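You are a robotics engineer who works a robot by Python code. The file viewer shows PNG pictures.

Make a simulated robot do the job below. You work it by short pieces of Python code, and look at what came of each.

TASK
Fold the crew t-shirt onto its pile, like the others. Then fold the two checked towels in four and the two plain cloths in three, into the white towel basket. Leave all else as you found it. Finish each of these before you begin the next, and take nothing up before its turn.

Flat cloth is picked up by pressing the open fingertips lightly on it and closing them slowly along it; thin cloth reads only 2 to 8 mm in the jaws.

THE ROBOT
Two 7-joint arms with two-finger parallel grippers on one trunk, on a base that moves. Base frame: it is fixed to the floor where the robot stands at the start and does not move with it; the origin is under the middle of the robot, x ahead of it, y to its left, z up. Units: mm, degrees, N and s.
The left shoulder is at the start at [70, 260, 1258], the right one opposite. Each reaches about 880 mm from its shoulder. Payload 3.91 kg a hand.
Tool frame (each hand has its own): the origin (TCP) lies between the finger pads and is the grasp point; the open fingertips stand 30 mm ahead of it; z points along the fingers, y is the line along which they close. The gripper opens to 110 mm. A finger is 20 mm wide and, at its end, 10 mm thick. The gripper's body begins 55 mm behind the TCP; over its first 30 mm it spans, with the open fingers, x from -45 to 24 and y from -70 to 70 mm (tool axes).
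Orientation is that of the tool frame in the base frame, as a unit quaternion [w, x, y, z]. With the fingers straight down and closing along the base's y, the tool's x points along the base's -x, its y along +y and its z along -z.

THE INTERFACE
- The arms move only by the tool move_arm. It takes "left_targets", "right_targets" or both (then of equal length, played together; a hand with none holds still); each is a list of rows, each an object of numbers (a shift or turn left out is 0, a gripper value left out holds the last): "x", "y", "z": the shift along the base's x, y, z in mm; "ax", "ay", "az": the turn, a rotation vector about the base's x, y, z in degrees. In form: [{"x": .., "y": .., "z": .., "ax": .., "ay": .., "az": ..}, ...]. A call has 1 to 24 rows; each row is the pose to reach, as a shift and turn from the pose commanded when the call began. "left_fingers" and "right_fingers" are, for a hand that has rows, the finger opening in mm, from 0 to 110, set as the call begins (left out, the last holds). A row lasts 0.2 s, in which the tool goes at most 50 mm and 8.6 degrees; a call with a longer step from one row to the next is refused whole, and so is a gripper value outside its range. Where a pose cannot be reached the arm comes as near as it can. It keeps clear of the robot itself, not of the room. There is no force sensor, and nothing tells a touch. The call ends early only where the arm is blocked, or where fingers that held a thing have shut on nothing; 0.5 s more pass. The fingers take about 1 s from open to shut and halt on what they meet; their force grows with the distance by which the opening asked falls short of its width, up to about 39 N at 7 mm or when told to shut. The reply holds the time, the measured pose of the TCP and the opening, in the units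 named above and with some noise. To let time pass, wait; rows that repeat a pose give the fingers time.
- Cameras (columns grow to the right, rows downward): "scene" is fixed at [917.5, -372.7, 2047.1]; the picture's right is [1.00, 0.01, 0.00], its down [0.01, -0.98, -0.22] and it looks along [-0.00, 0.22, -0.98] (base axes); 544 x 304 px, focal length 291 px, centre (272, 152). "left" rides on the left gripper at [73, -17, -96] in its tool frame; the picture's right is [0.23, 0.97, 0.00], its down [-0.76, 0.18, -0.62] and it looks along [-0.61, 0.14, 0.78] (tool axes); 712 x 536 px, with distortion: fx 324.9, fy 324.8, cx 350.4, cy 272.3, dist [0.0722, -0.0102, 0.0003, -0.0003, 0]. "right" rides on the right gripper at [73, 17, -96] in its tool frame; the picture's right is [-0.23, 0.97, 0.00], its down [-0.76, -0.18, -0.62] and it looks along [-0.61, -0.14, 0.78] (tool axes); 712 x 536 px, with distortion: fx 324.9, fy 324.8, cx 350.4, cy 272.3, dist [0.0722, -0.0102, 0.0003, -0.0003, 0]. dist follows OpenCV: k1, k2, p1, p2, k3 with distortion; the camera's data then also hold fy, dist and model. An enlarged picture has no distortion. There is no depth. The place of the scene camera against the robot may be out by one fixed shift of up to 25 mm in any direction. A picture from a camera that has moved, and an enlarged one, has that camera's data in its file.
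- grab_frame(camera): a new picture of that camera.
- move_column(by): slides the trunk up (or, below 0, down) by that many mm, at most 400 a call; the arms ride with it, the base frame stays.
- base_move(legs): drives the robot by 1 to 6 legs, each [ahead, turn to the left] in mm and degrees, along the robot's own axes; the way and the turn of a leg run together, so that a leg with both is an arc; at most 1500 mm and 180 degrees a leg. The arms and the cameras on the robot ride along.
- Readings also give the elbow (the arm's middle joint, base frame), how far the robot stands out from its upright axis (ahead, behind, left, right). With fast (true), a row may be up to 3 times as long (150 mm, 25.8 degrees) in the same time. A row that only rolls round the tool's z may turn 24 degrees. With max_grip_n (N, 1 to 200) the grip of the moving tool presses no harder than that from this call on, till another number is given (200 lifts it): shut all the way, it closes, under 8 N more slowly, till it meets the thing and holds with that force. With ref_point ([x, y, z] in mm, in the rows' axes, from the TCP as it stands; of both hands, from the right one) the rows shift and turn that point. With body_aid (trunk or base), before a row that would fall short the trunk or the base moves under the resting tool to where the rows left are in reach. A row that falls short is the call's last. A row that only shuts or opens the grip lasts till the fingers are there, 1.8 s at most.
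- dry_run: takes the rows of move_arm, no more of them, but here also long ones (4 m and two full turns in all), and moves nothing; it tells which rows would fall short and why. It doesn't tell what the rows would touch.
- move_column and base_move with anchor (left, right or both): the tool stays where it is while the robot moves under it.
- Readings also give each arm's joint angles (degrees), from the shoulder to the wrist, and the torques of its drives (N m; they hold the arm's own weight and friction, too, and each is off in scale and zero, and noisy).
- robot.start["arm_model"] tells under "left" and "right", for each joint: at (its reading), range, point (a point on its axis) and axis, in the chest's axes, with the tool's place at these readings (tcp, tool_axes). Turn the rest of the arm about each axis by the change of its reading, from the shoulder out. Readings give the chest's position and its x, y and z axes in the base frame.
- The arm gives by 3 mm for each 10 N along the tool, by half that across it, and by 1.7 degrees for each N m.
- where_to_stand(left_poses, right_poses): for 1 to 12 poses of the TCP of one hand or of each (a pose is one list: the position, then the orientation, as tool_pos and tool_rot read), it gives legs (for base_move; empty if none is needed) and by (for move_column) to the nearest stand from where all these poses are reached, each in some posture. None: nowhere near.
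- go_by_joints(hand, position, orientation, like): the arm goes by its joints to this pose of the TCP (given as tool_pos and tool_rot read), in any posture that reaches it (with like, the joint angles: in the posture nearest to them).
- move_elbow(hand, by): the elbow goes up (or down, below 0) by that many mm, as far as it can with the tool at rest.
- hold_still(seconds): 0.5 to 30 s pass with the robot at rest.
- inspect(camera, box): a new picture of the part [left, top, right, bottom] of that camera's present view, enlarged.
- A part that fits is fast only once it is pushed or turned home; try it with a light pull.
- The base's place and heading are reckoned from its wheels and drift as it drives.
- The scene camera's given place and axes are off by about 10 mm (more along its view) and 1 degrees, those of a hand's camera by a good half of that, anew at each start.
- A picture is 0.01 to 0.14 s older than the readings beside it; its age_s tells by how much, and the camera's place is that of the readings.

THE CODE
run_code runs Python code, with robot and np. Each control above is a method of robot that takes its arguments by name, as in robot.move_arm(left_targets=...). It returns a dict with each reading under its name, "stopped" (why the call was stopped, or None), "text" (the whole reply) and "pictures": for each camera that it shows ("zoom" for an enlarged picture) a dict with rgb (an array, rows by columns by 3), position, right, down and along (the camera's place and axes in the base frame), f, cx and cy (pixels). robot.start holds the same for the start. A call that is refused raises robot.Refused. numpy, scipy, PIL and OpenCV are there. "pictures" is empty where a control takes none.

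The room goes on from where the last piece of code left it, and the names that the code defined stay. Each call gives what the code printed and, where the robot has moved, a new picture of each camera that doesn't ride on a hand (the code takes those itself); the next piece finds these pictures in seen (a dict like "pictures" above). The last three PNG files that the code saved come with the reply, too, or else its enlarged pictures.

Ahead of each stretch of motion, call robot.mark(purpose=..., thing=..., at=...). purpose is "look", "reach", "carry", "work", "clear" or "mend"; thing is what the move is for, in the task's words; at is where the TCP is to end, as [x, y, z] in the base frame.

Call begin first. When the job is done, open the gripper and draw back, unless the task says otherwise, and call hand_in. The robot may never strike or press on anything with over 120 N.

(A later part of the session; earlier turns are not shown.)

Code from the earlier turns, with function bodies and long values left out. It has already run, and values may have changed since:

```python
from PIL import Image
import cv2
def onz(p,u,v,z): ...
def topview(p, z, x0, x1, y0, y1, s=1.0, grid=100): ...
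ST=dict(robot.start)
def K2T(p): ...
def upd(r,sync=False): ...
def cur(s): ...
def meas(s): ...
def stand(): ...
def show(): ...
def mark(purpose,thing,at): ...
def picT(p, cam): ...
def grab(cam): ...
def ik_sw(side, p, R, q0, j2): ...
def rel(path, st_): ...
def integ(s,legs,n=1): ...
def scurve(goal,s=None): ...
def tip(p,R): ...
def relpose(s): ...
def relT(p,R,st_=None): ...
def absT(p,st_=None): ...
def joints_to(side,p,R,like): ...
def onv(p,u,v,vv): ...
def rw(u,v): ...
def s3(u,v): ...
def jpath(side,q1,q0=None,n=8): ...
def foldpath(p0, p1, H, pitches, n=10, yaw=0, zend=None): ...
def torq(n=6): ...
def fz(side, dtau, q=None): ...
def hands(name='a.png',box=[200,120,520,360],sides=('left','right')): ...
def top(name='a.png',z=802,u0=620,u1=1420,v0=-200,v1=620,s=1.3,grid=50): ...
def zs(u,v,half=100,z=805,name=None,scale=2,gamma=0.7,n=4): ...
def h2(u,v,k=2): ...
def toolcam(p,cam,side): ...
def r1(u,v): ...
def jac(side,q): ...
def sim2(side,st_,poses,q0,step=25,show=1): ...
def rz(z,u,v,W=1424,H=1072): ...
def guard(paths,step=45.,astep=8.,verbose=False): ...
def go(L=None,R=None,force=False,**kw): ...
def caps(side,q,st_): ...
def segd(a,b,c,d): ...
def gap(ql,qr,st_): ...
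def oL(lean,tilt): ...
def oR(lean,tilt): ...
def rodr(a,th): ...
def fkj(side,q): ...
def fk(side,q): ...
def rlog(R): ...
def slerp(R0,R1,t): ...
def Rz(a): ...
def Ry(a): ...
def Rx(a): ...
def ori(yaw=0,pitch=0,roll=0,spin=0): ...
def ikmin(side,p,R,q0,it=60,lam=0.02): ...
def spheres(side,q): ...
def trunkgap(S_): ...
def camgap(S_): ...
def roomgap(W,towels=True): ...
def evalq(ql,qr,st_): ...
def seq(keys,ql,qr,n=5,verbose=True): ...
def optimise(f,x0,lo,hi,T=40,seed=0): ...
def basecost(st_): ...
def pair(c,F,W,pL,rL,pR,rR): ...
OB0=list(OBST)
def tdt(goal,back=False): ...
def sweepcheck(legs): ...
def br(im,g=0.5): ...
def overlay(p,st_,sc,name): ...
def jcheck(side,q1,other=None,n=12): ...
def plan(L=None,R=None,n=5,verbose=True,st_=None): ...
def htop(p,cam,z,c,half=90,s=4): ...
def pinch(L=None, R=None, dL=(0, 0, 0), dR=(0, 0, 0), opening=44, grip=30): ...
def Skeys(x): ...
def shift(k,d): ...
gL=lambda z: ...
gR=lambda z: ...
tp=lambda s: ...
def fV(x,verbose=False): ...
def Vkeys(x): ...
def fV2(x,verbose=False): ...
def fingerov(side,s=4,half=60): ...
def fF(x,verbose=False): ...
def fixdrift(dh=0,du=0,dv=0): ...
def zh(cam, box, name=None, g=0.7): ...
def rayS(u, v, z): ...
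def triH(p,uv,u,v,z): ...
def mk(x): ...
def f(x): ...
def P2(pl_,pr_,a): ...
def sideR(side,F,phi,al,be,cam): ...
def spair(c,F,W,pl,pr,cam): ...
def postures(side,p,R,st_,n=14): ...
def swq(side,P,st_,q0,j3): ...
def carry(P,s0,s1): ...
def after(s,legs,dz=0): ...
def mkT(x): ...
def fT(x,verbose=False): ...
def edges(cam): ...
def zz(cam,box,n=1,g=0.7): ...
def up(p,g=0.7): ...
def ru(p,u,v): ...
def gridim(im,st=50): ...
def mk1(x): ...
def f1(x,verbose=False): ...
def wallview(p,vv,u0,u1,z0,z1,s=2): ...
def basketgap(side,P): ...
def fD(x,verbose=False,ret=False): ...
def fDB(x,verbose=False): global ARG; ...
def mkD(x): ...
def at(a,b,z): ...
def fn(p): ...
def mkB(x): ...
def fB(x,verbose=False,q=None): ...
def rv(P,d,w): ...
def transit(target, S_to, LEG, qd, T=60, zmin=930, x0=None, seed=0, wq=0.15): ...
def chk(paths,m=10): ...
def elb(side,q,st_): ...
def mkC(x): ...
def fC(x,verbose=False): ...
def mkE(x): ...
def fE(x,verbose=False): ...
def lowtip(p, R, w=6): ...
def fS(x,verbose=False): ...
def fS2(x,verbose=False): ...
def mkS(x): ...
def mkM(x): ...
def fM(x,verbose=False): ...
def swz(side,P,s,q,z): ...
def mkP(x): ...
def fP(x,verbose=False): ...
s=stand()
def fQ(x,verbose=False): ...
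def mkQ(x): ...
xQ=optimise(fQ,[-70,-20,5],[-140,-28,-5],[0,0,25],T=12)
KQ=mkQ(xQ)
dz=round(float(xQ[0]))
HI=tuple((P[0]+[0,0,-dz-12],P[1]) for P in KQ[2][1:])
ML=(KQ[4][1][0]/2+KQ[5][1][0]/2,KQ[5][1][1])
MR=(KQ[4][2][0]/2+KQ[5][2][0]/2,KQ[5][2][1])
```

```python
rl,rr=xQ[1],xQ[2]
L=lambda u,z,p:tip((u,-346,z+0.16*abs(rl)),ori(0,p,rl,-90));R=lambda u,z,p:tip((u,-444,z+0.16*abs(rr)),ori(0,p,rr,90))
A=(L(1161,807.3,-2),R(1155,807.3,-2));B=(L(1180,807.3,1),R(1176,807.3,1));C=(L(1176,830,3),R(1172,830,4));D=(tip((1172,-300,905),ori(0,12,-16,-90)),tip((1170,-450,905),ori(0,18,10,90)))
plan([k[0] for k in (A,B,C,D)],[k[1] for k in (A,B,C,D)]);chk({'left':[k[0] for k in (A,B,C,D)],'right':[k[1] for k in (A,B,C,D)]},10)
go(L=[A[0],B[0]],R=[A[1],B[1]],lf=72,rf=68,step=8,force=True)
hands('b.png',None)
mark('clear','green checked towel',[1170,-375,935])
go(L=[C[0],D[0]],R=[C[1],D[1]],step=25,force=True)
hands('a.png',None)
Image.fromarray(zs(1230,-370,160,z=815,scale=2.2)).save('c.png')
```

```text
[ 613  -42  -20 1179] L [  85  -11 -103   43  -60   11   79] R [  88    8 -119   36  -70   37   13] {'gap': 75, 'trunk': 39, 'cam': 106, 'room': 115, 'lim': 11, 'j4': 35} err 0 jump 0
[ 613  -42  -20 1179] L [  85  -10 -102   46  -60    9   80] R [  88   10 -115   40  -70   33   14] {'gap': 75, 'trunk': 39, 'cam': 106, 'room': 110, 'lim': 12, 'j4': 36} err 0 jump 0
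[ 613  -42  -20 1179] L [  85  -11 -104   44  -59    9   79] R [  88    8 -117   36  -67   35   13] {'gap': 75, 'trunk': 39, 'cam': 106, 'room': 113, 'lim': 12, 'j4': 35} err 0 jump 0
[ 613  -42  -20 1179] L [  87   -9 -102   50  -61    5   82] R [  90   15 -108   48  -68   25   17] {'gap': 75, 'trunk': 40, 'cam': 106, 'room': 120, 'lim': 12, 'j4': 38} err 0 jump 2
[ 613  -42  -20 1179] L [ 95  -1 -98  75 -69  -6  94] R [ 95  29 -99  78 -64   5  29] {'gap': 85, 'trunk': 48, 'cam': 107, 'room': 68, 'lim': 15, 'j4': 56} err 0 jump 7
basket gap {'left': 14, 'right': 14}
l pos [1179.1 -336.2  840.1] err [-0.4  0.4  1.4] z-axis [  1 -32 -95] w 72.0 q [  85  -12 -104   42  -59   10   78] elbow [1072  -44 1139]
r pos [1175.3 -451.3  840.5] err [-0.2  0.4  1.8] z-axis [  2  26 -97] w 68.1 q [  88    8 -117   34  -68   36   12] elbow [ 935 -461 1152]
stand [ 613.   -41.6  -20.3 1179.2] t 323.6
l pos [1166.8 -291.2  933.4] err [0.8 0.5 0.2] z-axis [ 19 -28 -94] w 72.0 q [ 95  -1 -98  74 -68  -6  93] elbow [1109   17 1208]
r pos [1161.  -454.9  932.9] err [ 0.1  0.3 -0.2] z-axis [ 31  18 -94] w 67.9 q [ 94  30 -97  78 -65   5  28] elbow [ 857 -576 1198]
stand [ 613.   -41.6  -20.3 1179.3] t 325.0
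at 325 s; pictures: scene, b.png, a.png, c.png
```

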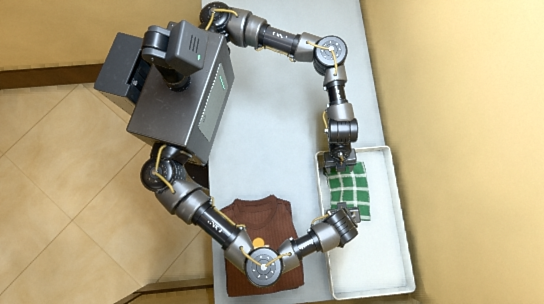

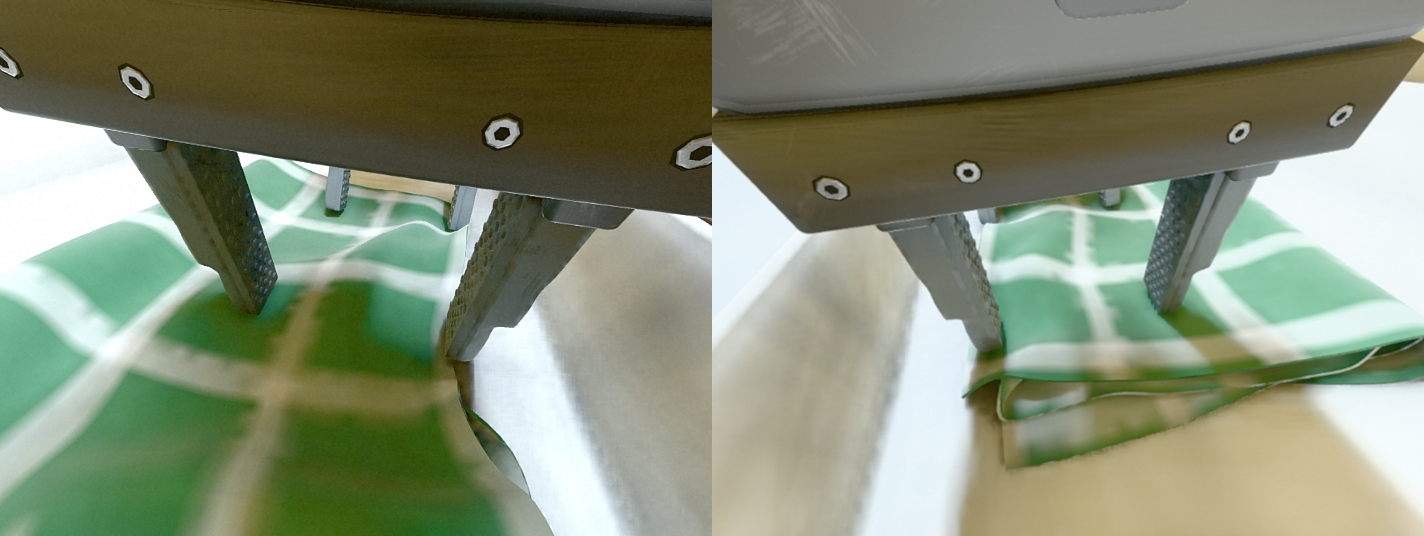

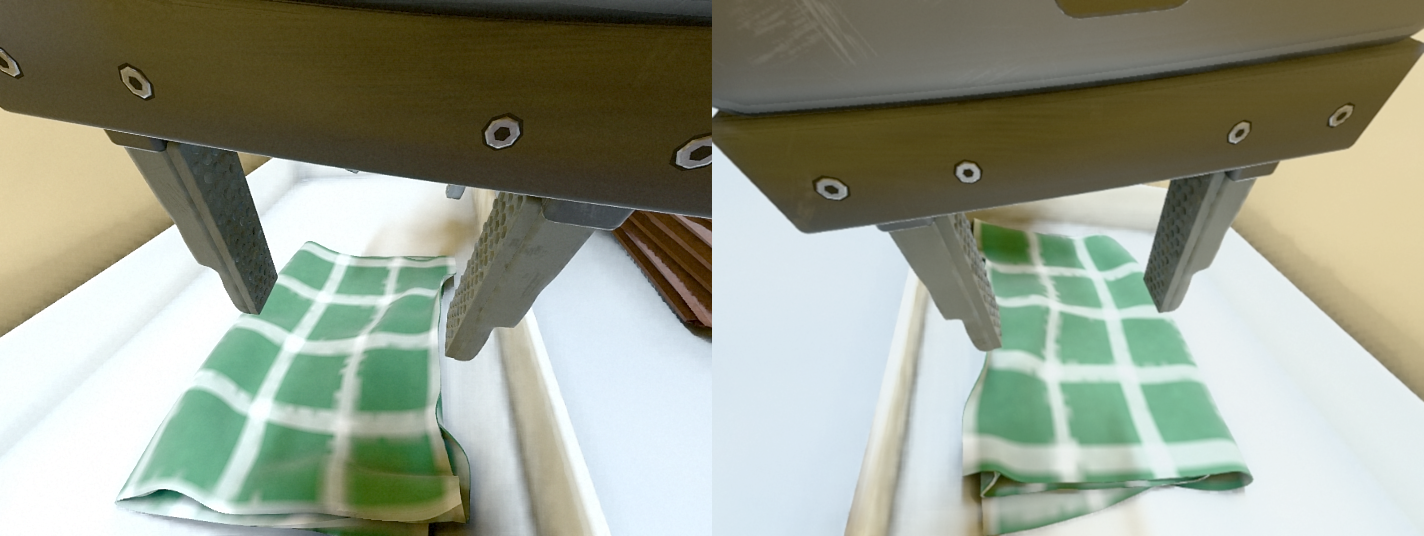

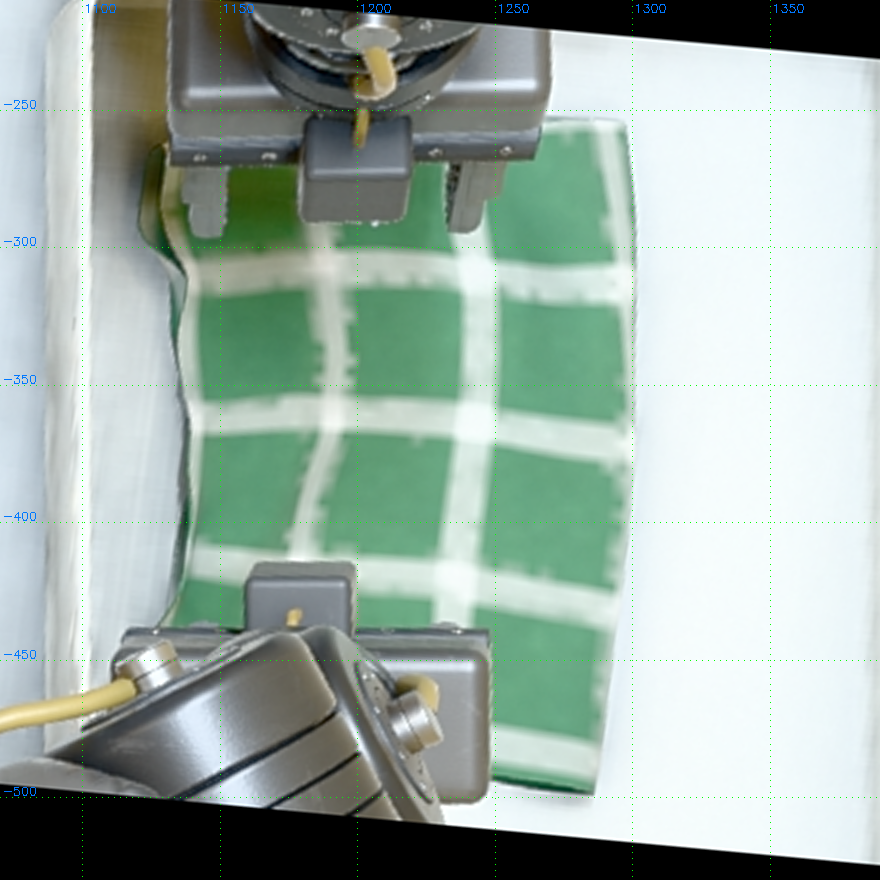

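```python
L=lambda v,z:tip((1192,v,z),ori(0,0,-16,-90))
P=[L(-332,835),L(-332,809.3),L(-297,809.3),L(-297,830),tip((1172,-270,925),ori(0,12,-16,-90))]
plan(P);chk({'left':P},10)
mark('carry','green checked towel',P[2][0])
go(L=P,step=18,force=True)
hands('a.png',None)
Image.fromarray(zs(1230,-370,170,z=815,scale=2.2)).save('c.png')
```

```text
[ 613  -42  -20 1179] L [ 95  -1 -98  75 -69  -6  94] R [ 94  29 -97  78 -65   5  28] {'gap': 119, 'trunk': 60, 'cam': 107, 'room': 67, 'lim': 15, 'j4': 74} err 0 jump 0
[ 613  -42  -20 1179] L [  88  -11 -104   41  -63   13   77] R [ 94  29 -97  78 -65   5  28] {'gap': 97, 'trunk': 39, 'cam': 106, 'room': 67, 'lim': 11, 'j4': 40} err 0 jump 9
[ 613  -42  -20 1179] L [  85  -12 -106   38  -61   13   75] R [ 94  29 -97  78 -65   5  28] {'gap': 96, 'trunk': 36, 'cam': 106, 'room': 67, 'lim': 10, 'j4': 37} err 0 jump 0
[ 613  -42  -20 1179] L [  85   -4 -102   52  -62    7   79] R [ 94  29 -97  78 -65   5  28] {'gap': 103, 'trunk': 40, 'cam': 106, 'room': 67, 'lim': 12, 'j4': 41} err 0 jump 3
[ 613  -42  -20 1179] L [  87   -3 -101   54  -64    7   80] R [ 94  29 -97  78 -65   5  28] {'gap': 131, 'trunk': 54, 'cam': 106, 'room': 67, 'lim': 18, 'j4': 52} err 0 jump 0
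[ 613  -42  -20 1179] L [ 96   4 -95  82 -72  -7  96] R [ 94  29 -97  78 -65   5  28] {'gap': 136, 'trunk': 60, 'cam': 106, 'room': 67, 'lim': 12, 'j4': 61} err 0 jump 7
basket gap {'left': 13}
l pos [1167.  -261.2  952.4] err [ 1.   0.6 -0.8] z-axis [ 20 -28 -94] w 72.0 q [ 96   4 -95  81 -72  -7  96] elbow [1121   47 1217]
r pos [1161.1 -455.1  932.2] err [ 0.3  0.1 -0.9] z-axis [ 30  18 -94] w 67.9 q [ 93  30 -97  78 -65   5  28] elbow [ 857 -576 1198]
stand [ 613.1  -41.6  -20.3 1181.2] t 329.0
at 329 s; pictures: scene, a.png, c.png
```

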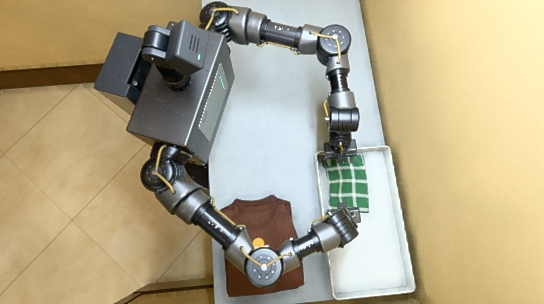

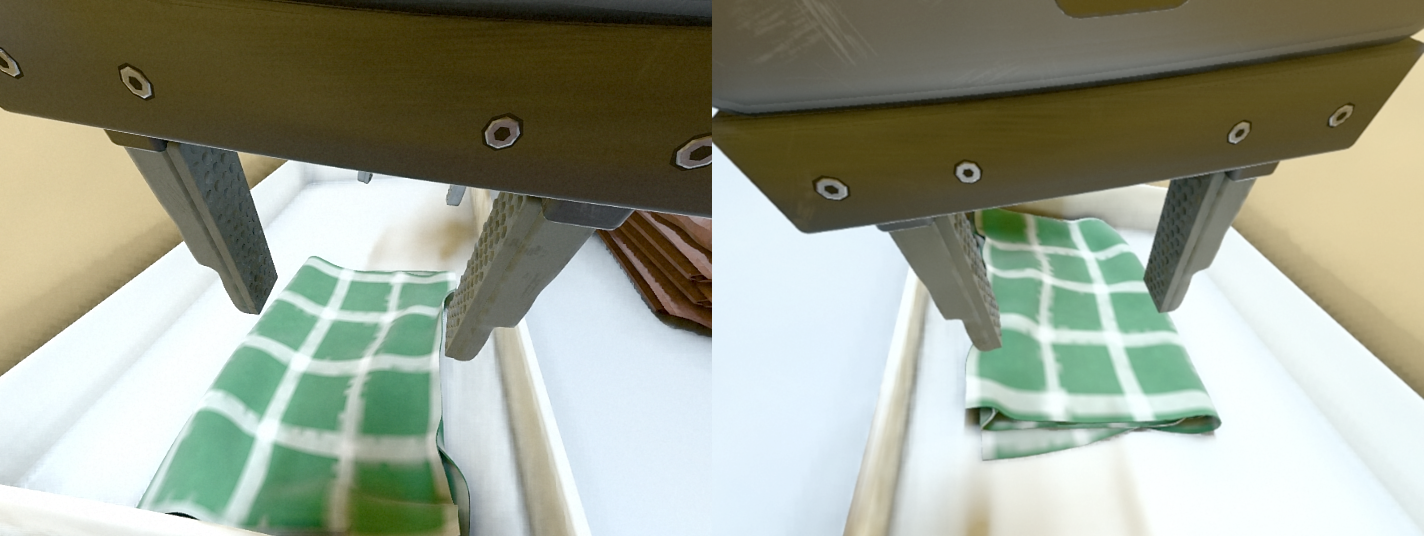

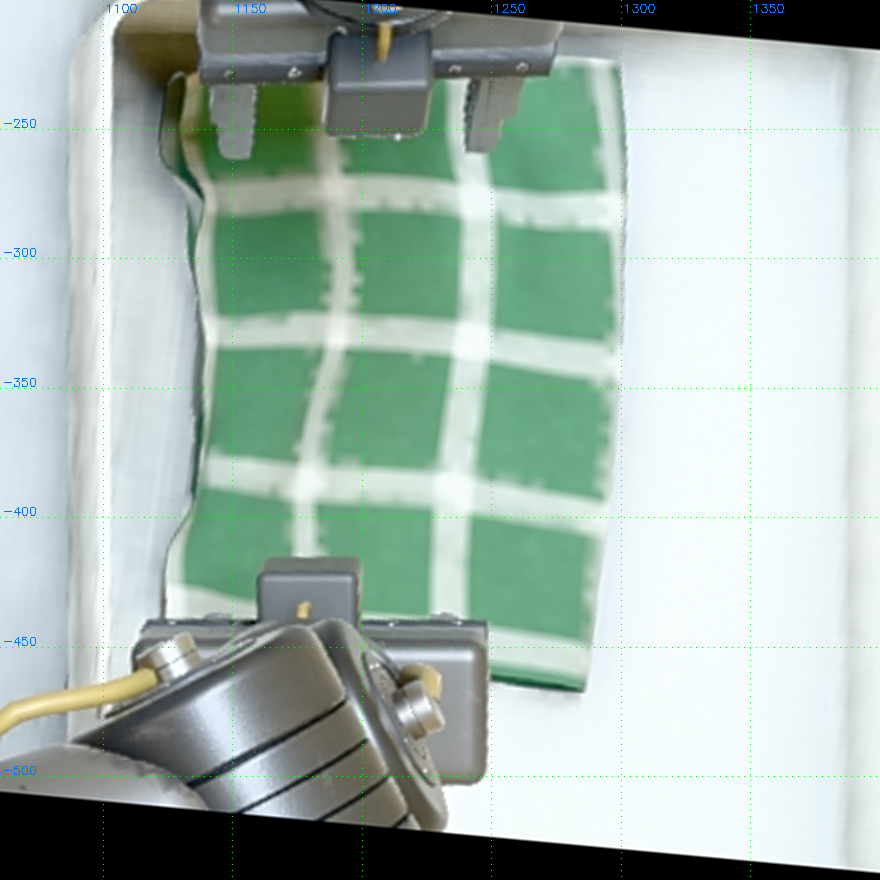

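```python
OBST=[OB0[1],OB0[2],([835,-540,850],[150,180,45])]
LEG=[[-365,28.],[0,82.]];S5=after(stand(),LEG);print(S5)
def rp(side,x,y,z,pitch,roll,spin,st_,yaw=0): return tip(absT([x,y,z-st_[3]],st_),ori(st_[2]+yaw,pitch,roll,spin))
TG=(rp('left',400,150,930,15,-10,0,S5),rp('right',400,-130,930,15,10,0,S5))
for sd,P in zip(('left','right'),TG):
    for j3 in (-30,-60,-90):
        q=swq(sd,P,S5,[30,10,-40,100,-20,-80,0],j3);print(sd,np.round(q),np.round(elb(sd,q,S5)))
```

```text
[ 253.9   -1.9   89.7 1181.2]
left [  25.  -23.    3.  144.  -15. -115.    7.] [142. 245. 879.]
left [  26.  -12.   -9.  144.    0. -115.   12.] [ 78. 259. 864.]
left [  31.    4.  -26.  144.   20. -115.   17.] [-18. 287. 871.]
right [  24.  -23.   -2.  144.  -15. -115.   11.] [366. 236. 875.]
right [  26.  -14.  -12.  144.   -1. -115.   15.] [418. 252. 865.]
right [  31.    1.  -27.  144.   17. -115.   20.] [505. 282. 869.]
at 329 s; pictures: none, as the robot has not moved
```

```python
LEG=[[-420,72.],[0,36.]]
g,col=sweepcheck(LEG)
s=stand();print([round(min(basketgap('right',carry(meas('right'),s,np.r_[t,s[3]])),basketgap('left',carry(meas('left'),s,np.r_[t,s[3]])))) for t in integ(s[:3],LEG[:1],16)])
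```

```text
legs [[-420, 72.0], [0, 36.0]] room gap 28 column u 534 end [ 234.9 -147.9   87.7]
[47, 59, 64, 35, 25, 58, 97, 121, 147, 180, 218, 259, 302, 345, 389, 433]
at 329 s; pictures: none, as the robot has not moved
```

```python
def sweeplist(LEG,n=8):
    s=stand();a=spheres('left',ST['left_joint angles']);b=spheres('right',ST['right_joint angles'])
    print([(round(t[2]),round(roomgap(absT(a,np.r_[t,s[3]]))),round(roomgap(absT(b,np.r_[t,s[3]])))) for t in integ(s[:3],LEG,n)])
sweeplist(LEG,10)
```

```text
[(-13, 52, 28), (-6, 104, 28), (1, 173, 29), (8, 204, 81), (16, 166, 121), (23, 138, 165), (30, 121, 210), (37, 116, 210), (44, 121, 210), (52, 138, 210), (55, 135, 210), (59, 133, 210), (63, 133, 210), (66, 136, 210), (70, 144, 198), (73, 138, 172), (77, 132, 148), (80, 128, 126), (84, 125, 107), (88, 125, 90)]
at 329 s; pictures: none, as the robot has not moved
```

```python
mark('reach','red checked towel',[265,480,40])
r=upd(robot.base_move(legs=LEG),True);fixdrift(2.3);show()
hands('a.png',None)
z=robot.inspect(camera='scene',box=[100,40,240,130])['pictures']['zoom'];Image.fromarray(br(z['rgb'])).resize((1088,608)).save('b.png')
```

```text
l pos [264.8 441.2 952.8] err [0. 0. 0.] z-axis [ 20  27 -94] w 72.0 q [ 96   4 -95  81 -72  -7  96] elbow [ -11  301 1216]
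r pos [450.8 497.6 932.7] err [0. 0. 0.] z-axis [-27  23 -94] w 67.9 q [ 93  30 -97  77 -65   5  28] elbow [ 663  247 1198]
stand [ 225.7 -154.6   88.4 1181.2] t 334.6
at 335 s; pictures: scene, a.png, b.png
```

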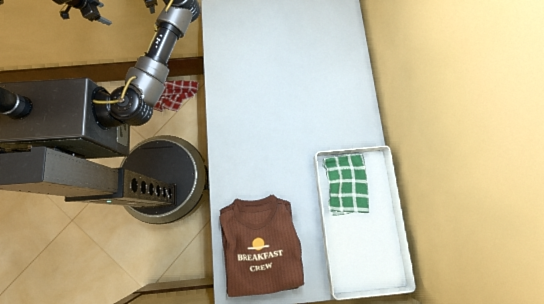

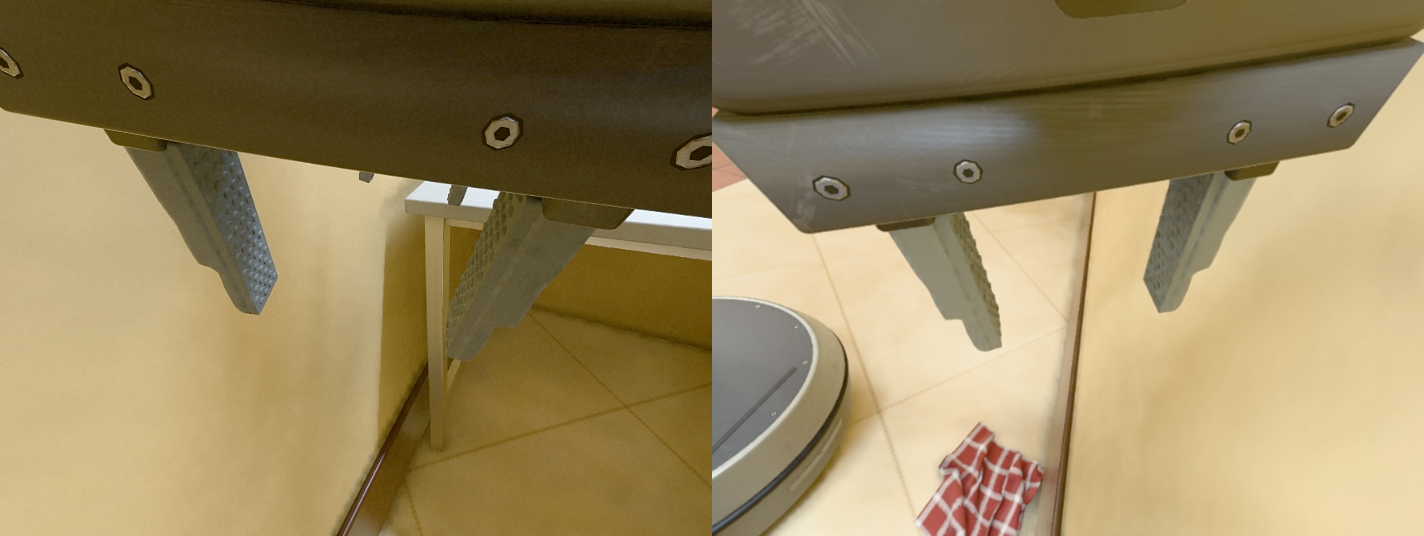

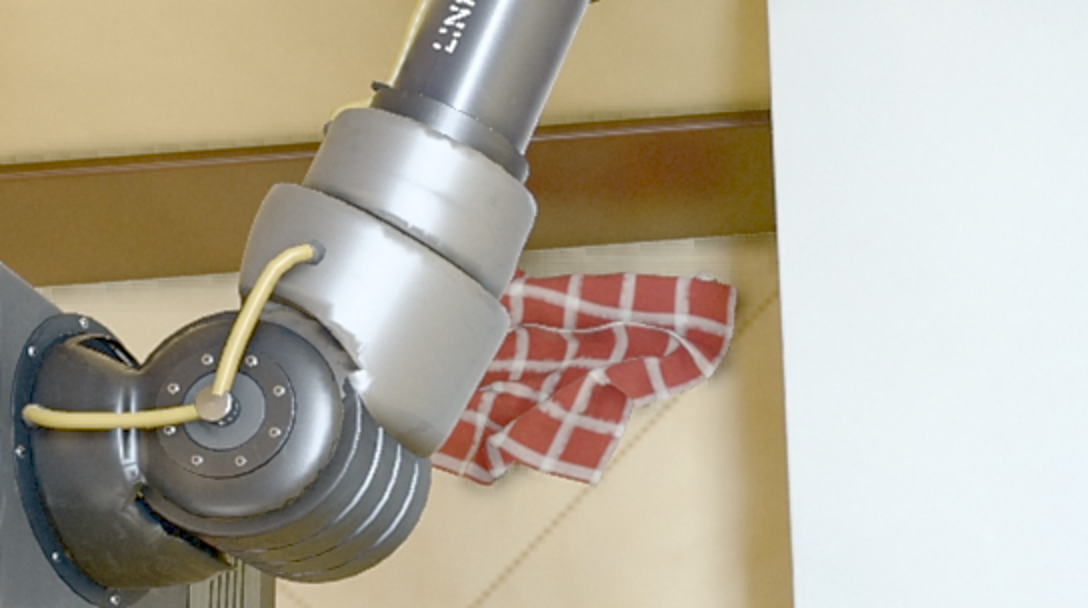

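```python
S5=stand();print(S5)
qL0=np.array(ST['left_joint angles']);qR0=np.array(ST['right_joint angles'])
def mkL(x):
    C=(cur('left'),cur('right'))
    T=(rp('left',x[0],x[1],x[2],x[3],x[4],x[5],S5),rp('right',x[6],x[7],x[8],x[9],x[10],x[11],S5))
    M=tuple(rv(((c[0]+a[0])/2,slerp(c[1],a[1],0.5)),x[12+6*i:15+6*i],x[15+6*i:18+6*i]) for i,(c,a) in enumerate(zip(C,T)))
    return [(S5,*C),(S5,*M),(S5,*T)]
def fL(x,verbose=False):
    K=mkL(x);c,out=seq(K,qL0,qR0,n=6,verbose=verbose)
    E=np.array([[elb(sd,o[i],S5) for i,sd in enumerate(('left','right'))] for o in out])
    c+=0.5*max(0,E[-1,1,0]-545)+0.05*(abs(x[0]-470)+abs(x[6]-470))+0.05*(abs(x[1]-90)+abs(x[7]+130))+0.2*(abs(x[3]-5)+abs(x[9]-5)+abs(x[4])+abs(x[10]))+0.1*(abs(x[5])+abs(x[11]))+0.01*np.abs(x[12:]).sum()
    for ql,qr in out: c+=sum(3*max(0,-5-q[1]) for q in (ql,qr))
    if verbose: print(np.round(E).astype(int).tolist())
    return c
x0=np.array([470,90,600,5,0,0, 470,-130,600,5,0,0]+[0]*12,float)
xL=optimise(fL,x0,[350,0,480,-10,-25,-45,350,-220,480,-10,-25,-45]+[-150,-150,-150,-50,-50,-50]*2,[560,220,800,30,25,45,560,0,800,30,25,45]+[150,150,150,50,50,50]*2,T=50);print(np.round(xL).astype(int).tolist());fL(xL,True)
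```

```text
[ 225.7 -154.6   88.4 1181.2]
evals 4081 cost 0.6
[471, 90, 611, 5, 0, 0, 470, -126, 507, 5, 0, 0, -1, 1, 0, 0, -2, 0, -2, 1, -2, -1, -3, 1]
[ 226 -155   88 1181] L [ 96   3 -95  80 -72  -7  96] R [ 93  30 -97  77 -65   5  27] {'gap': 152, 'trunk': 68, 'cam': 108, 'room': 92, 'lim': 12, 'j4': 77} err 0 jump 0
[ 226 -155   88 1181] L [ 78   9 -97  89 -71 -22 131] R [ 71  24 -96  84 -64 -25  89] {'gap': 110, 'trunk': 70, 'cam': 104, 'room': 121, 'lim': 11, 'j4': 81} err 0 jump 11
[ 226 -155   88 1181] L [  61   12 -100   79  -65  -29  153] R [ 46  12 -91  59 -52 -33 126] {'gap': 95, 'trunk': 75, 'cam': 107, 'room': 94, 'lim': 13, 'j4': 58} err 0 jump 8
[[[-12, 300, 1216], [660, 246, 1198]], [[-54, 293, 1100], [620, 242, 1060]], [[-71, 249, 992], [543, 177, 920]]]
at 335 s; pictures: none, as the robot has not moved
```

```python
zr=zz('right',[180,400,360,535])
Image.fromarray(cv2.resize(up(zr,.8),None,fx=1.6,fy=1.6,interpolation=cv2.INTER_CUBIC)).save('a.png')
zsn=picT(robot.inspect(camera='scene',box=[130,60,220,125])['pictures']['zoom'],'scene');zsn['rgb']=br(zsn['rgb'])
Image.fromarray(np.hstack([topview(zr,10,50,480,340,680,1.6,50),topview(zsn,10,50,480,340,680,1.6,50)])).save('b.png')
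```

```text
at 335 s; pictures: a.png, b.png
```

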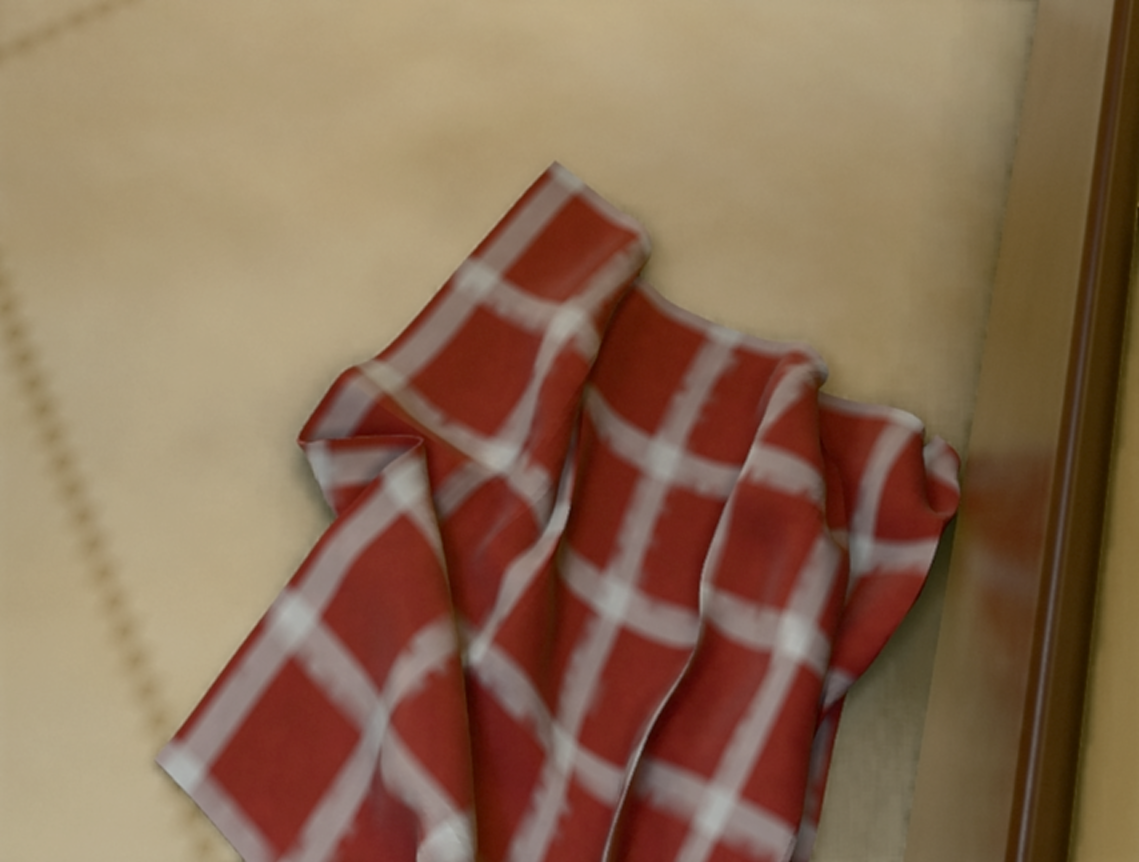

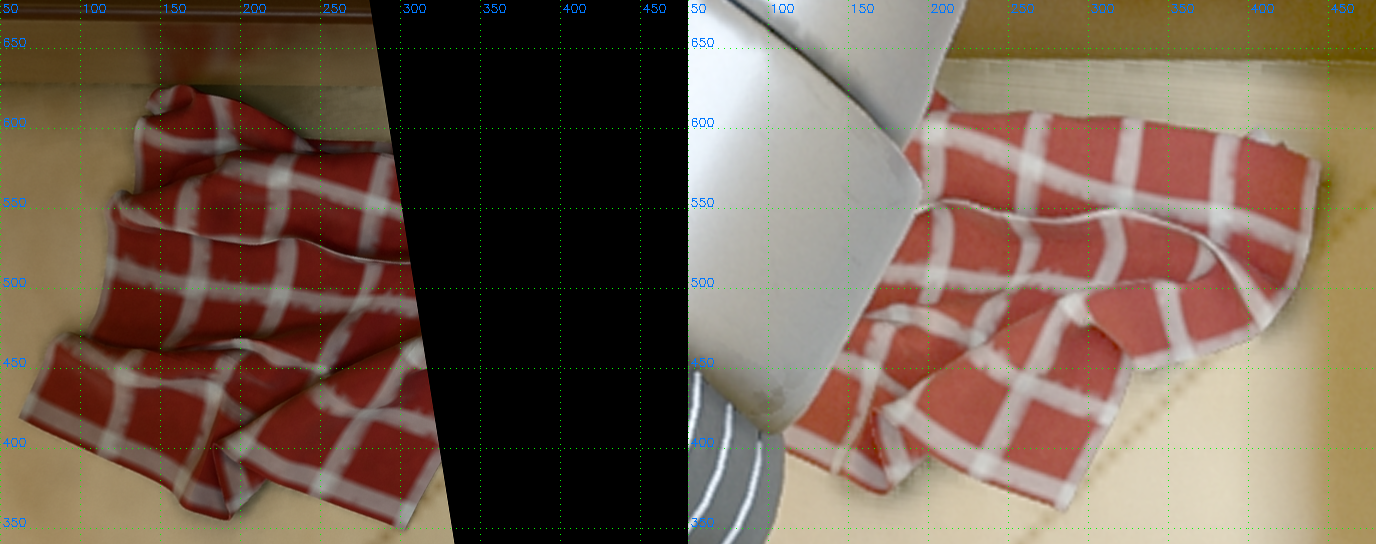

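```python
fixdrift(1.1)
S5=stand();print(S5)
cA=np.array([52,416,0.]);cB=np.array([290,353,0.])   # after the drift fix
zr=zz('right',[180,400,360,535])
cA=onz(*ru(zr,556/1.6,162/1.6),2);cB=onz(*ru(zr,156/1.6,761/1.6),2);print(cA,cB)
FR=63.;fR=Rz(FR)@[1,0,0];nR=Rz(FR)@[0,1,0]
def mkG(x):
    s6=np.r_[S5[:3],x[0]];C=(cur('left'),cur('right'))
    G=(tip((cA+18*fR-21*nR)*[1,1,0],ori(FR,x[1],0,0)),tip((cB+18*fR+21*nR)*[1,1,0],ori(FR,x[2],0,0)))
    Pre=tuple((P[0]+[0,0,70],P[1]) for P in G);T=tuple(carry(P,s6,S5) for P in Pre)
    M=tuple(rv(((c[0]+a[0])/2,slerp(c[1],a[1],0.5)),x[3+6*i:6+6*i],x[6+6*i:9+6*i]) for i,(c,a) in enumerate(zip(C,T)))
    return [(S5,*C),(S5,*M),(S5,*T),(s6,*Pre),(s6,*G)]
def fG(x,verbose=False):
    K=mkG(x);c,out=seq(K[:3],qL0,qR0,n=6,verbose=verbose);c2,o2=seq(K[3:],*out[-1],n=3,verbose=verbose)
    E=np.array([[elb(sd,o[i],k[0]) for i,sd in enumerate(('left','right'))] for o,k in zip(out+o2,K)])
    c+=c2+0.5*max(0,E[2,1,0]-545)+0.15*(abs(x[1])+abs(x[2]))+0.01*np.abs(x[3:]).sum()+0.02*(780-x[0])+0.3*max(0,o2[-1][0][6]-135)+0.3*max(0,o2[-1][1][6]-135)
    for ql,qr in out+o2: c+=sum(3*max(0,-5-q[1]) for q in (ql,qr))
    if verbose: print(np.round(E).astype(int).tolist())
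    return c
xG=optimise(fG,[640,20,10]+[0]*12,[622,0,0]+[-200,-200,-200,-60,-60,-60]*2,[780,26,26]+[200,200,200,60,60,60]*2,T=60);print(np.round(xG).astype(int).tolist());fG(xG,True)
```

```text
[ 225.7 -154.6   89.5 1181.2]
[ 47.4 416.1   2. ] [291.4 349.5   2. ]
evals 3586 cost 4.7
[651, 5, 5, -1, -1, 0, 0, 1, 0, 0, 3, -33, 26, -1, -1]
[ 226 -155   90 1181] L [ 96   3 -95  80 -72  -7  96] R [ 93  30 -97  77 -65   5  27] {'gap': 152, 'trunk': 68, 'cam': 108, 'room': 87, 'lim': 12, 'j4': 77} err 0 jump 0
[ 226 -155   90 1181] L [  80   10 -101   77  -68  -15  107] R [ 62  26 -93  94 -38 -58  87] {'gap': 105, 'trunk': 71, 'cam': 92, 'room': 120, 'lim': 12, 'j4': 76} err 0 jump 13
[ 226 -155   90 1181] L [  65   12 -104   54  -56  -11  106] R [ 44  -1 -53  49 -69 -59 138] {'gap': 76, 'trunk': 50, 'cam': 97, 'room': 116, 'lim': 12, 'j4': 48} err 0 jump 13
[ 226 -155   90  651] L [  65   12 -104   54  -56  -11  106] R [ 44  -1 -53  49 -69 -59 138] {'gap': 83, 'trunk': 50, 'cam': 109, 'room': 184, 'lim': 14, 'j4': 48} err 0 jump 0
[ 226 -155   90  651] L [  57    2 -108   30  -48   -2   96] R [ 44  -5 -61  32 -49 -48 121] {'gap': 83, 'trunk': 40, 'cam': 107, 'room': 184, 'lim': 18, 'j4': 30} err 0 jump 10
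[[[-20, 295, 1216], [652, 254, 1198]], [[-64, 290, 1113], [624, 224, 1012]], [[-78, 255, 1014], [458, 190, 924]], [[-78, 255, 483], [458, 190, 393]], [[-17, 232, 438], [429, 182, 389]]]
at 335 s; pictures: 792_zoom.png
```

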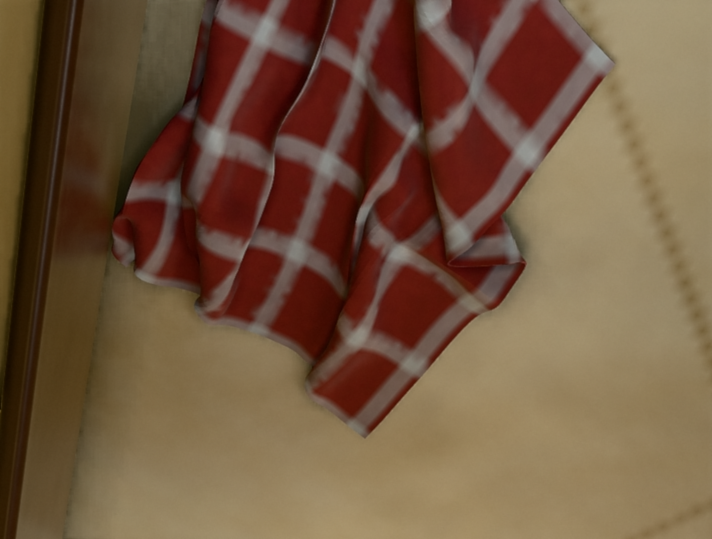

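```python
xG[0]=632;xG[1:3]=7;fG(xG,True);KG=mkG(xG)
mark('reach','red checked towel',(KG[-1][1][0]+KG[-1][2][0])/2)
go(L=[KG[1][1],KG[2][1]],R=[KG[1][2],KG[2][2]],lf=34,rf=34)
assert K2T(ST['right_elbow'])[0]<560
r=upd(robot.move_column(by=-400.),True);show()
hands('a.png',None)
pl=grab('left');pr=grab('right');pl0=picT(pl,'left');pr0=picT(pr,'right')
Image.fromarray(np.hstack([htop(pl,'left',3,(170,450),175,2),htop(pr,'right',3,(260,450),175,2)])).save('b.png')
```

```text
[ 226 -155   90 1181] L [ 96   3 -95  80 -72  -7  96] R [ 93  30 -97  77 -65   5  27] {'gap': 152, 'trunk': 68, 'cam': 108, 'room': 87, 'lim': 12, 'j4': 77} err 0 jump 0
[ 226 -155   90 1181] L [  81   11 -100   79  -68  -15  108] R [ 62  26 -93  96 -38 -60  87] {'gap': 106, 'trunk': 71, 'cam': 91, 'room': 120, 'lim': 12, 'j4': 78} err 0 jump 13
[ 226 -155   90 1181] L [  66   15 -103   62  -56  -14  108] R [ 43  -1 -50  54 -75 -64 142] {'gap': 77, 'trunk': 50, 'cam': 97, 'room': 113, 'lim': 7, 'j4': 54} err 0 jump 15
[ 226 -155   90  632] L [  66   15 -103   62  -56  -14  108] R [ 43  -1 -50  54 -75 -64 142] {'gap': 83, 'trunk': 50, 'cam': 109, 'room': 188, 'lim': 9, 'j4': 54} err 0 jump 0
[ 226 -155   90  632] L [  59    8 -106   44  -48   -8  100] R [ 42  -2 -60  42 -52 -54 126] {'gap': 83, 'trunk': 46, 'cam': 108, 'room': 188, 'lim': 17, 'j4': 41} err 0 jump 8
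[[[-20, 295, 1216], [652, 254, 1198]], [[-70, 290, 1118], [628, 223, 1015]], [[-100, 257, 1024], [460, 187, 920]], [[-100, 257, 475], [460, 187, 370]], [[-56, 240, 432], [447, 178, 364]]]
l pos [ 73.4 418.9 649.2] err [ 0.7 -0.4  0.2] z-axis [  5  11 -99] w 34.0 q [  65   16 -101   62  -56  -15  107] elbow [-100  255 1021]
r pos [279.8 371.4 648.7] err [ 0.6 -0.4 -0.3] z-axis [  5  10 -99] w 33.8 q [ 43  -1 -50  53 -74 -64 141] elbow [461 186 920]
stand [ 225.7 -154.6   89.5 1181.9] t 339.0
l pos [ 72.9 419.  249.6] err [0. 0. 0.] z-axis [  5  11 -99] w 34.0 q [  66   16 -103   63  -56  -14  109] elbow [-99 257 625]
r pos [279.8 371.8 249.6] err [0. 0. 0.] z-axis [  5  11 -99] w 33.8 q [ 43  -1 -49  54 -75 -65 142] elbow [461 187 519]
stand [ 225.7 -154.6   89.5  780.4] t 344.2
at 344 s; pictures: scene, a.png, b.png
```

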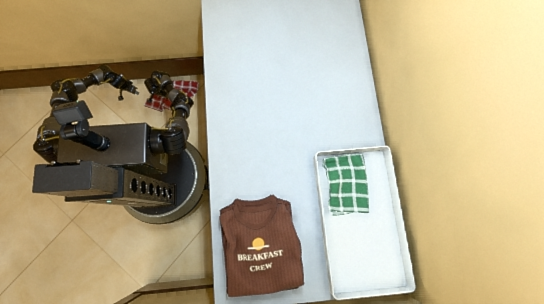

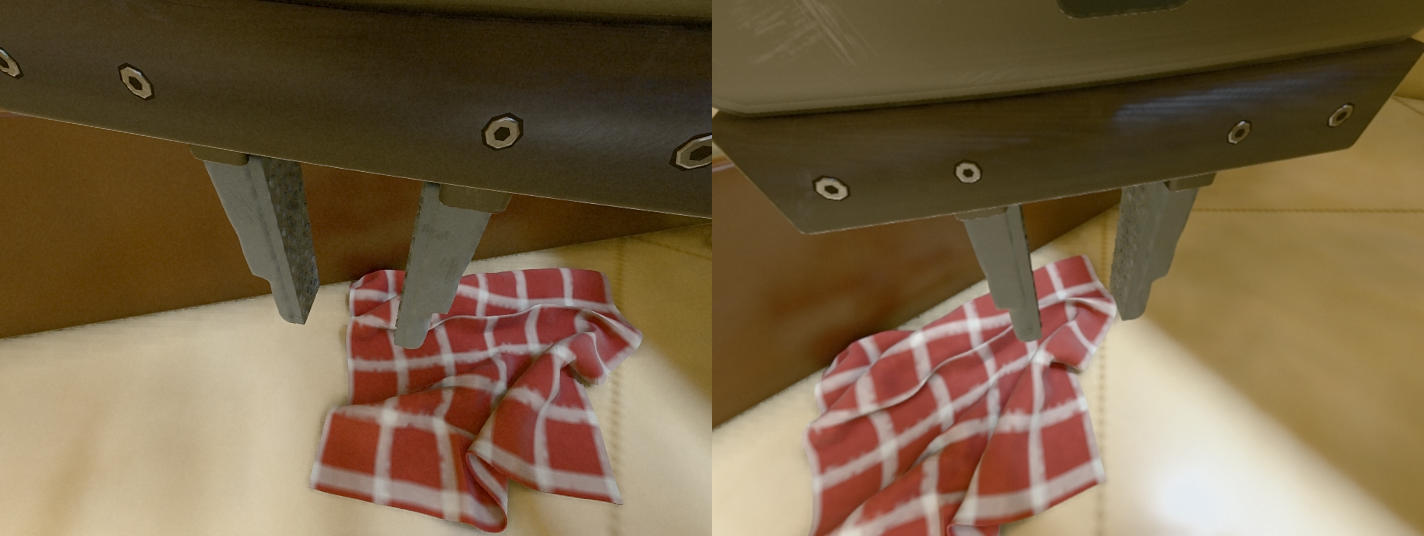

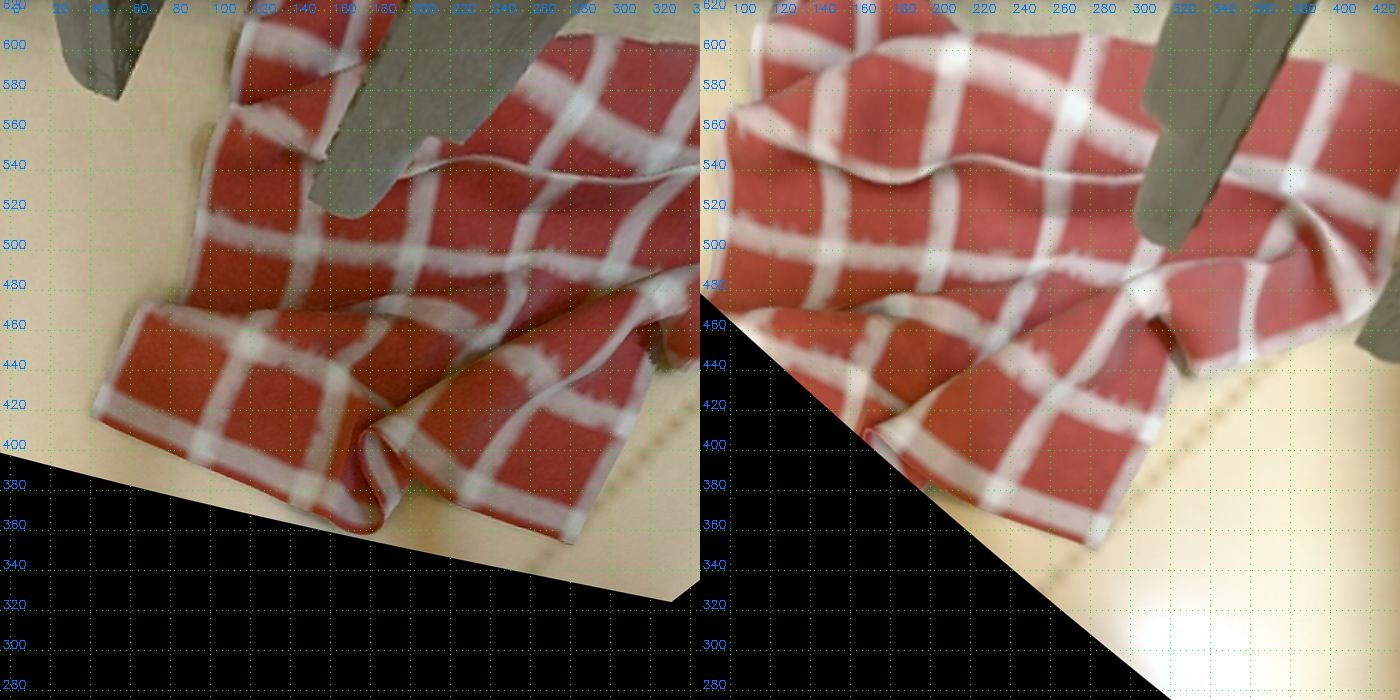

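```python
r=upd(robot.move_column(by=-148.),True);show()
pl=grab('left');pr=grab('right')
Image.fromarray(np.hstack([htop(pl,'left',2,(75,430),60,5.8),htop(pr,'right',2,(275,380),60,5.8)])).save('b.png')
hands('a.png',None)
```

```text
l pos [ 73.1 419.2 101.1] err [0. 0. 0.] z-axis [  5  11 -99] w 34.0 q [  66   16 -103   62  -56  -14  108] elbow [-98 257 477]
r pos [279.5 371.4 101.4] err [0. 0. 0.] z-axis [  5  10 -99] w 33.8 q [ 43  -1 -50  53 -74 -64 141] elbow [461 187 372]
stand [ 225.7 -154.6   89.5  633.8] t 346.6
at 347 s; pictures: scene, b.png, a.png
```

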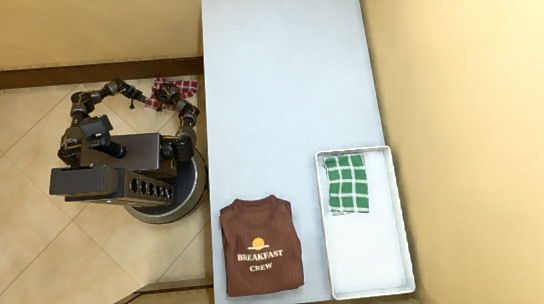

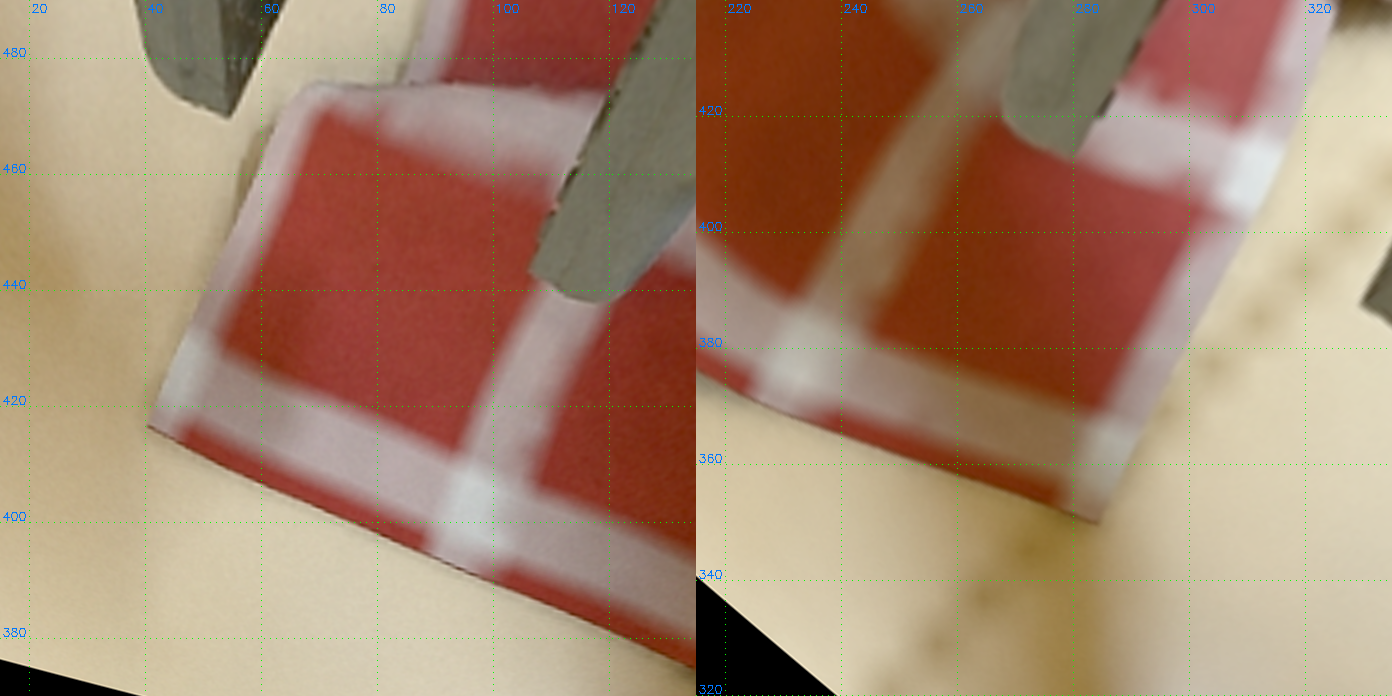

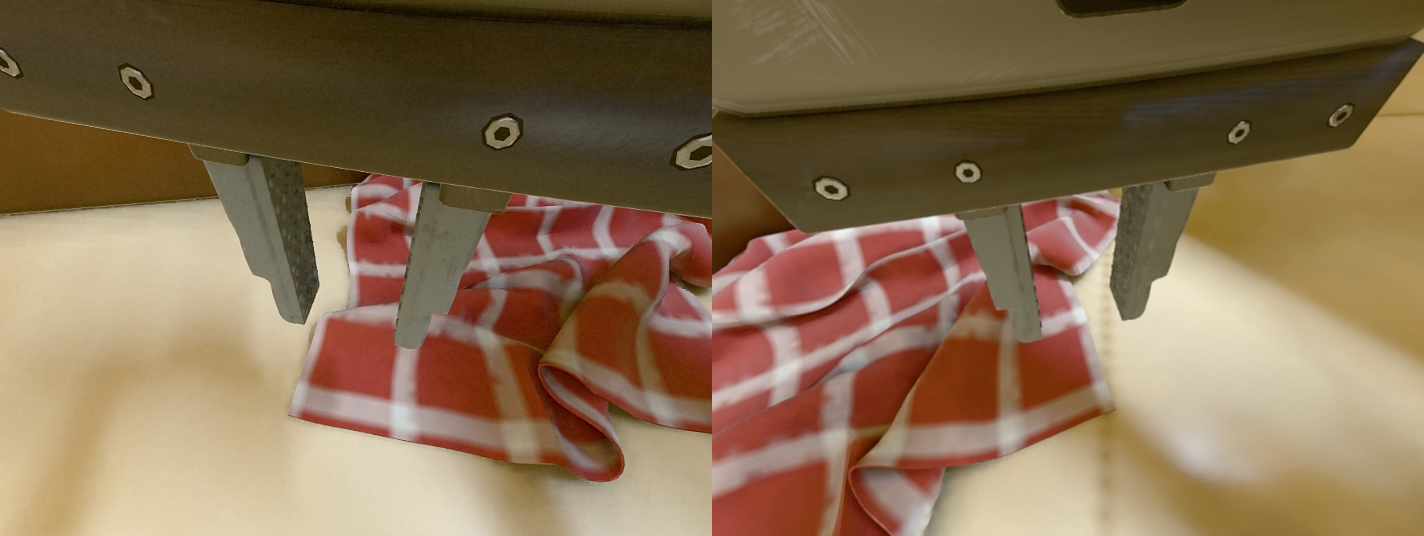

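```python
cA=np.array([40.5,416.5,0]);cB=np.array([284.5,350,0])
FA,FB=65.5,63.5;nA=Rz(FA)@[0,1,0];nB=Rz(FB)@[0,1,0]
GL=tip(cA+14*(Rz(FA)@[1,0,0])-23*nA,ori(FA,7,0,0));GR=tip(cB+14*(Rz(FB)@[1,0,0])+23*nB,ori(FB,7,0,0))
go(L=[(GL[0]+[0,0,10],GL[1]),GL],R=[(GR[0]+[0,0,10],GR[1]),GR],step=25)
hands('a.png')
```

```text
l pos [ 65.7 416.9  32.3] err [0.  0.5 2.5] z-axis [  5  12 -99] w 33.8 q [  59   11 -104   46  -48  -11  101] elbow [-66 238 433]
r pos [267.8 370.   32.4] err [-0.7  0.5  2.6] z-axis [  6  12 -99] w 33.8 q [ 42  -4 -60  40 -51 -55 125] elbow [439 177 366]
stand [ 225.7 -154.6   89.5  634.1] t 347.7
at 348 s; pictures: scene, a.png
```

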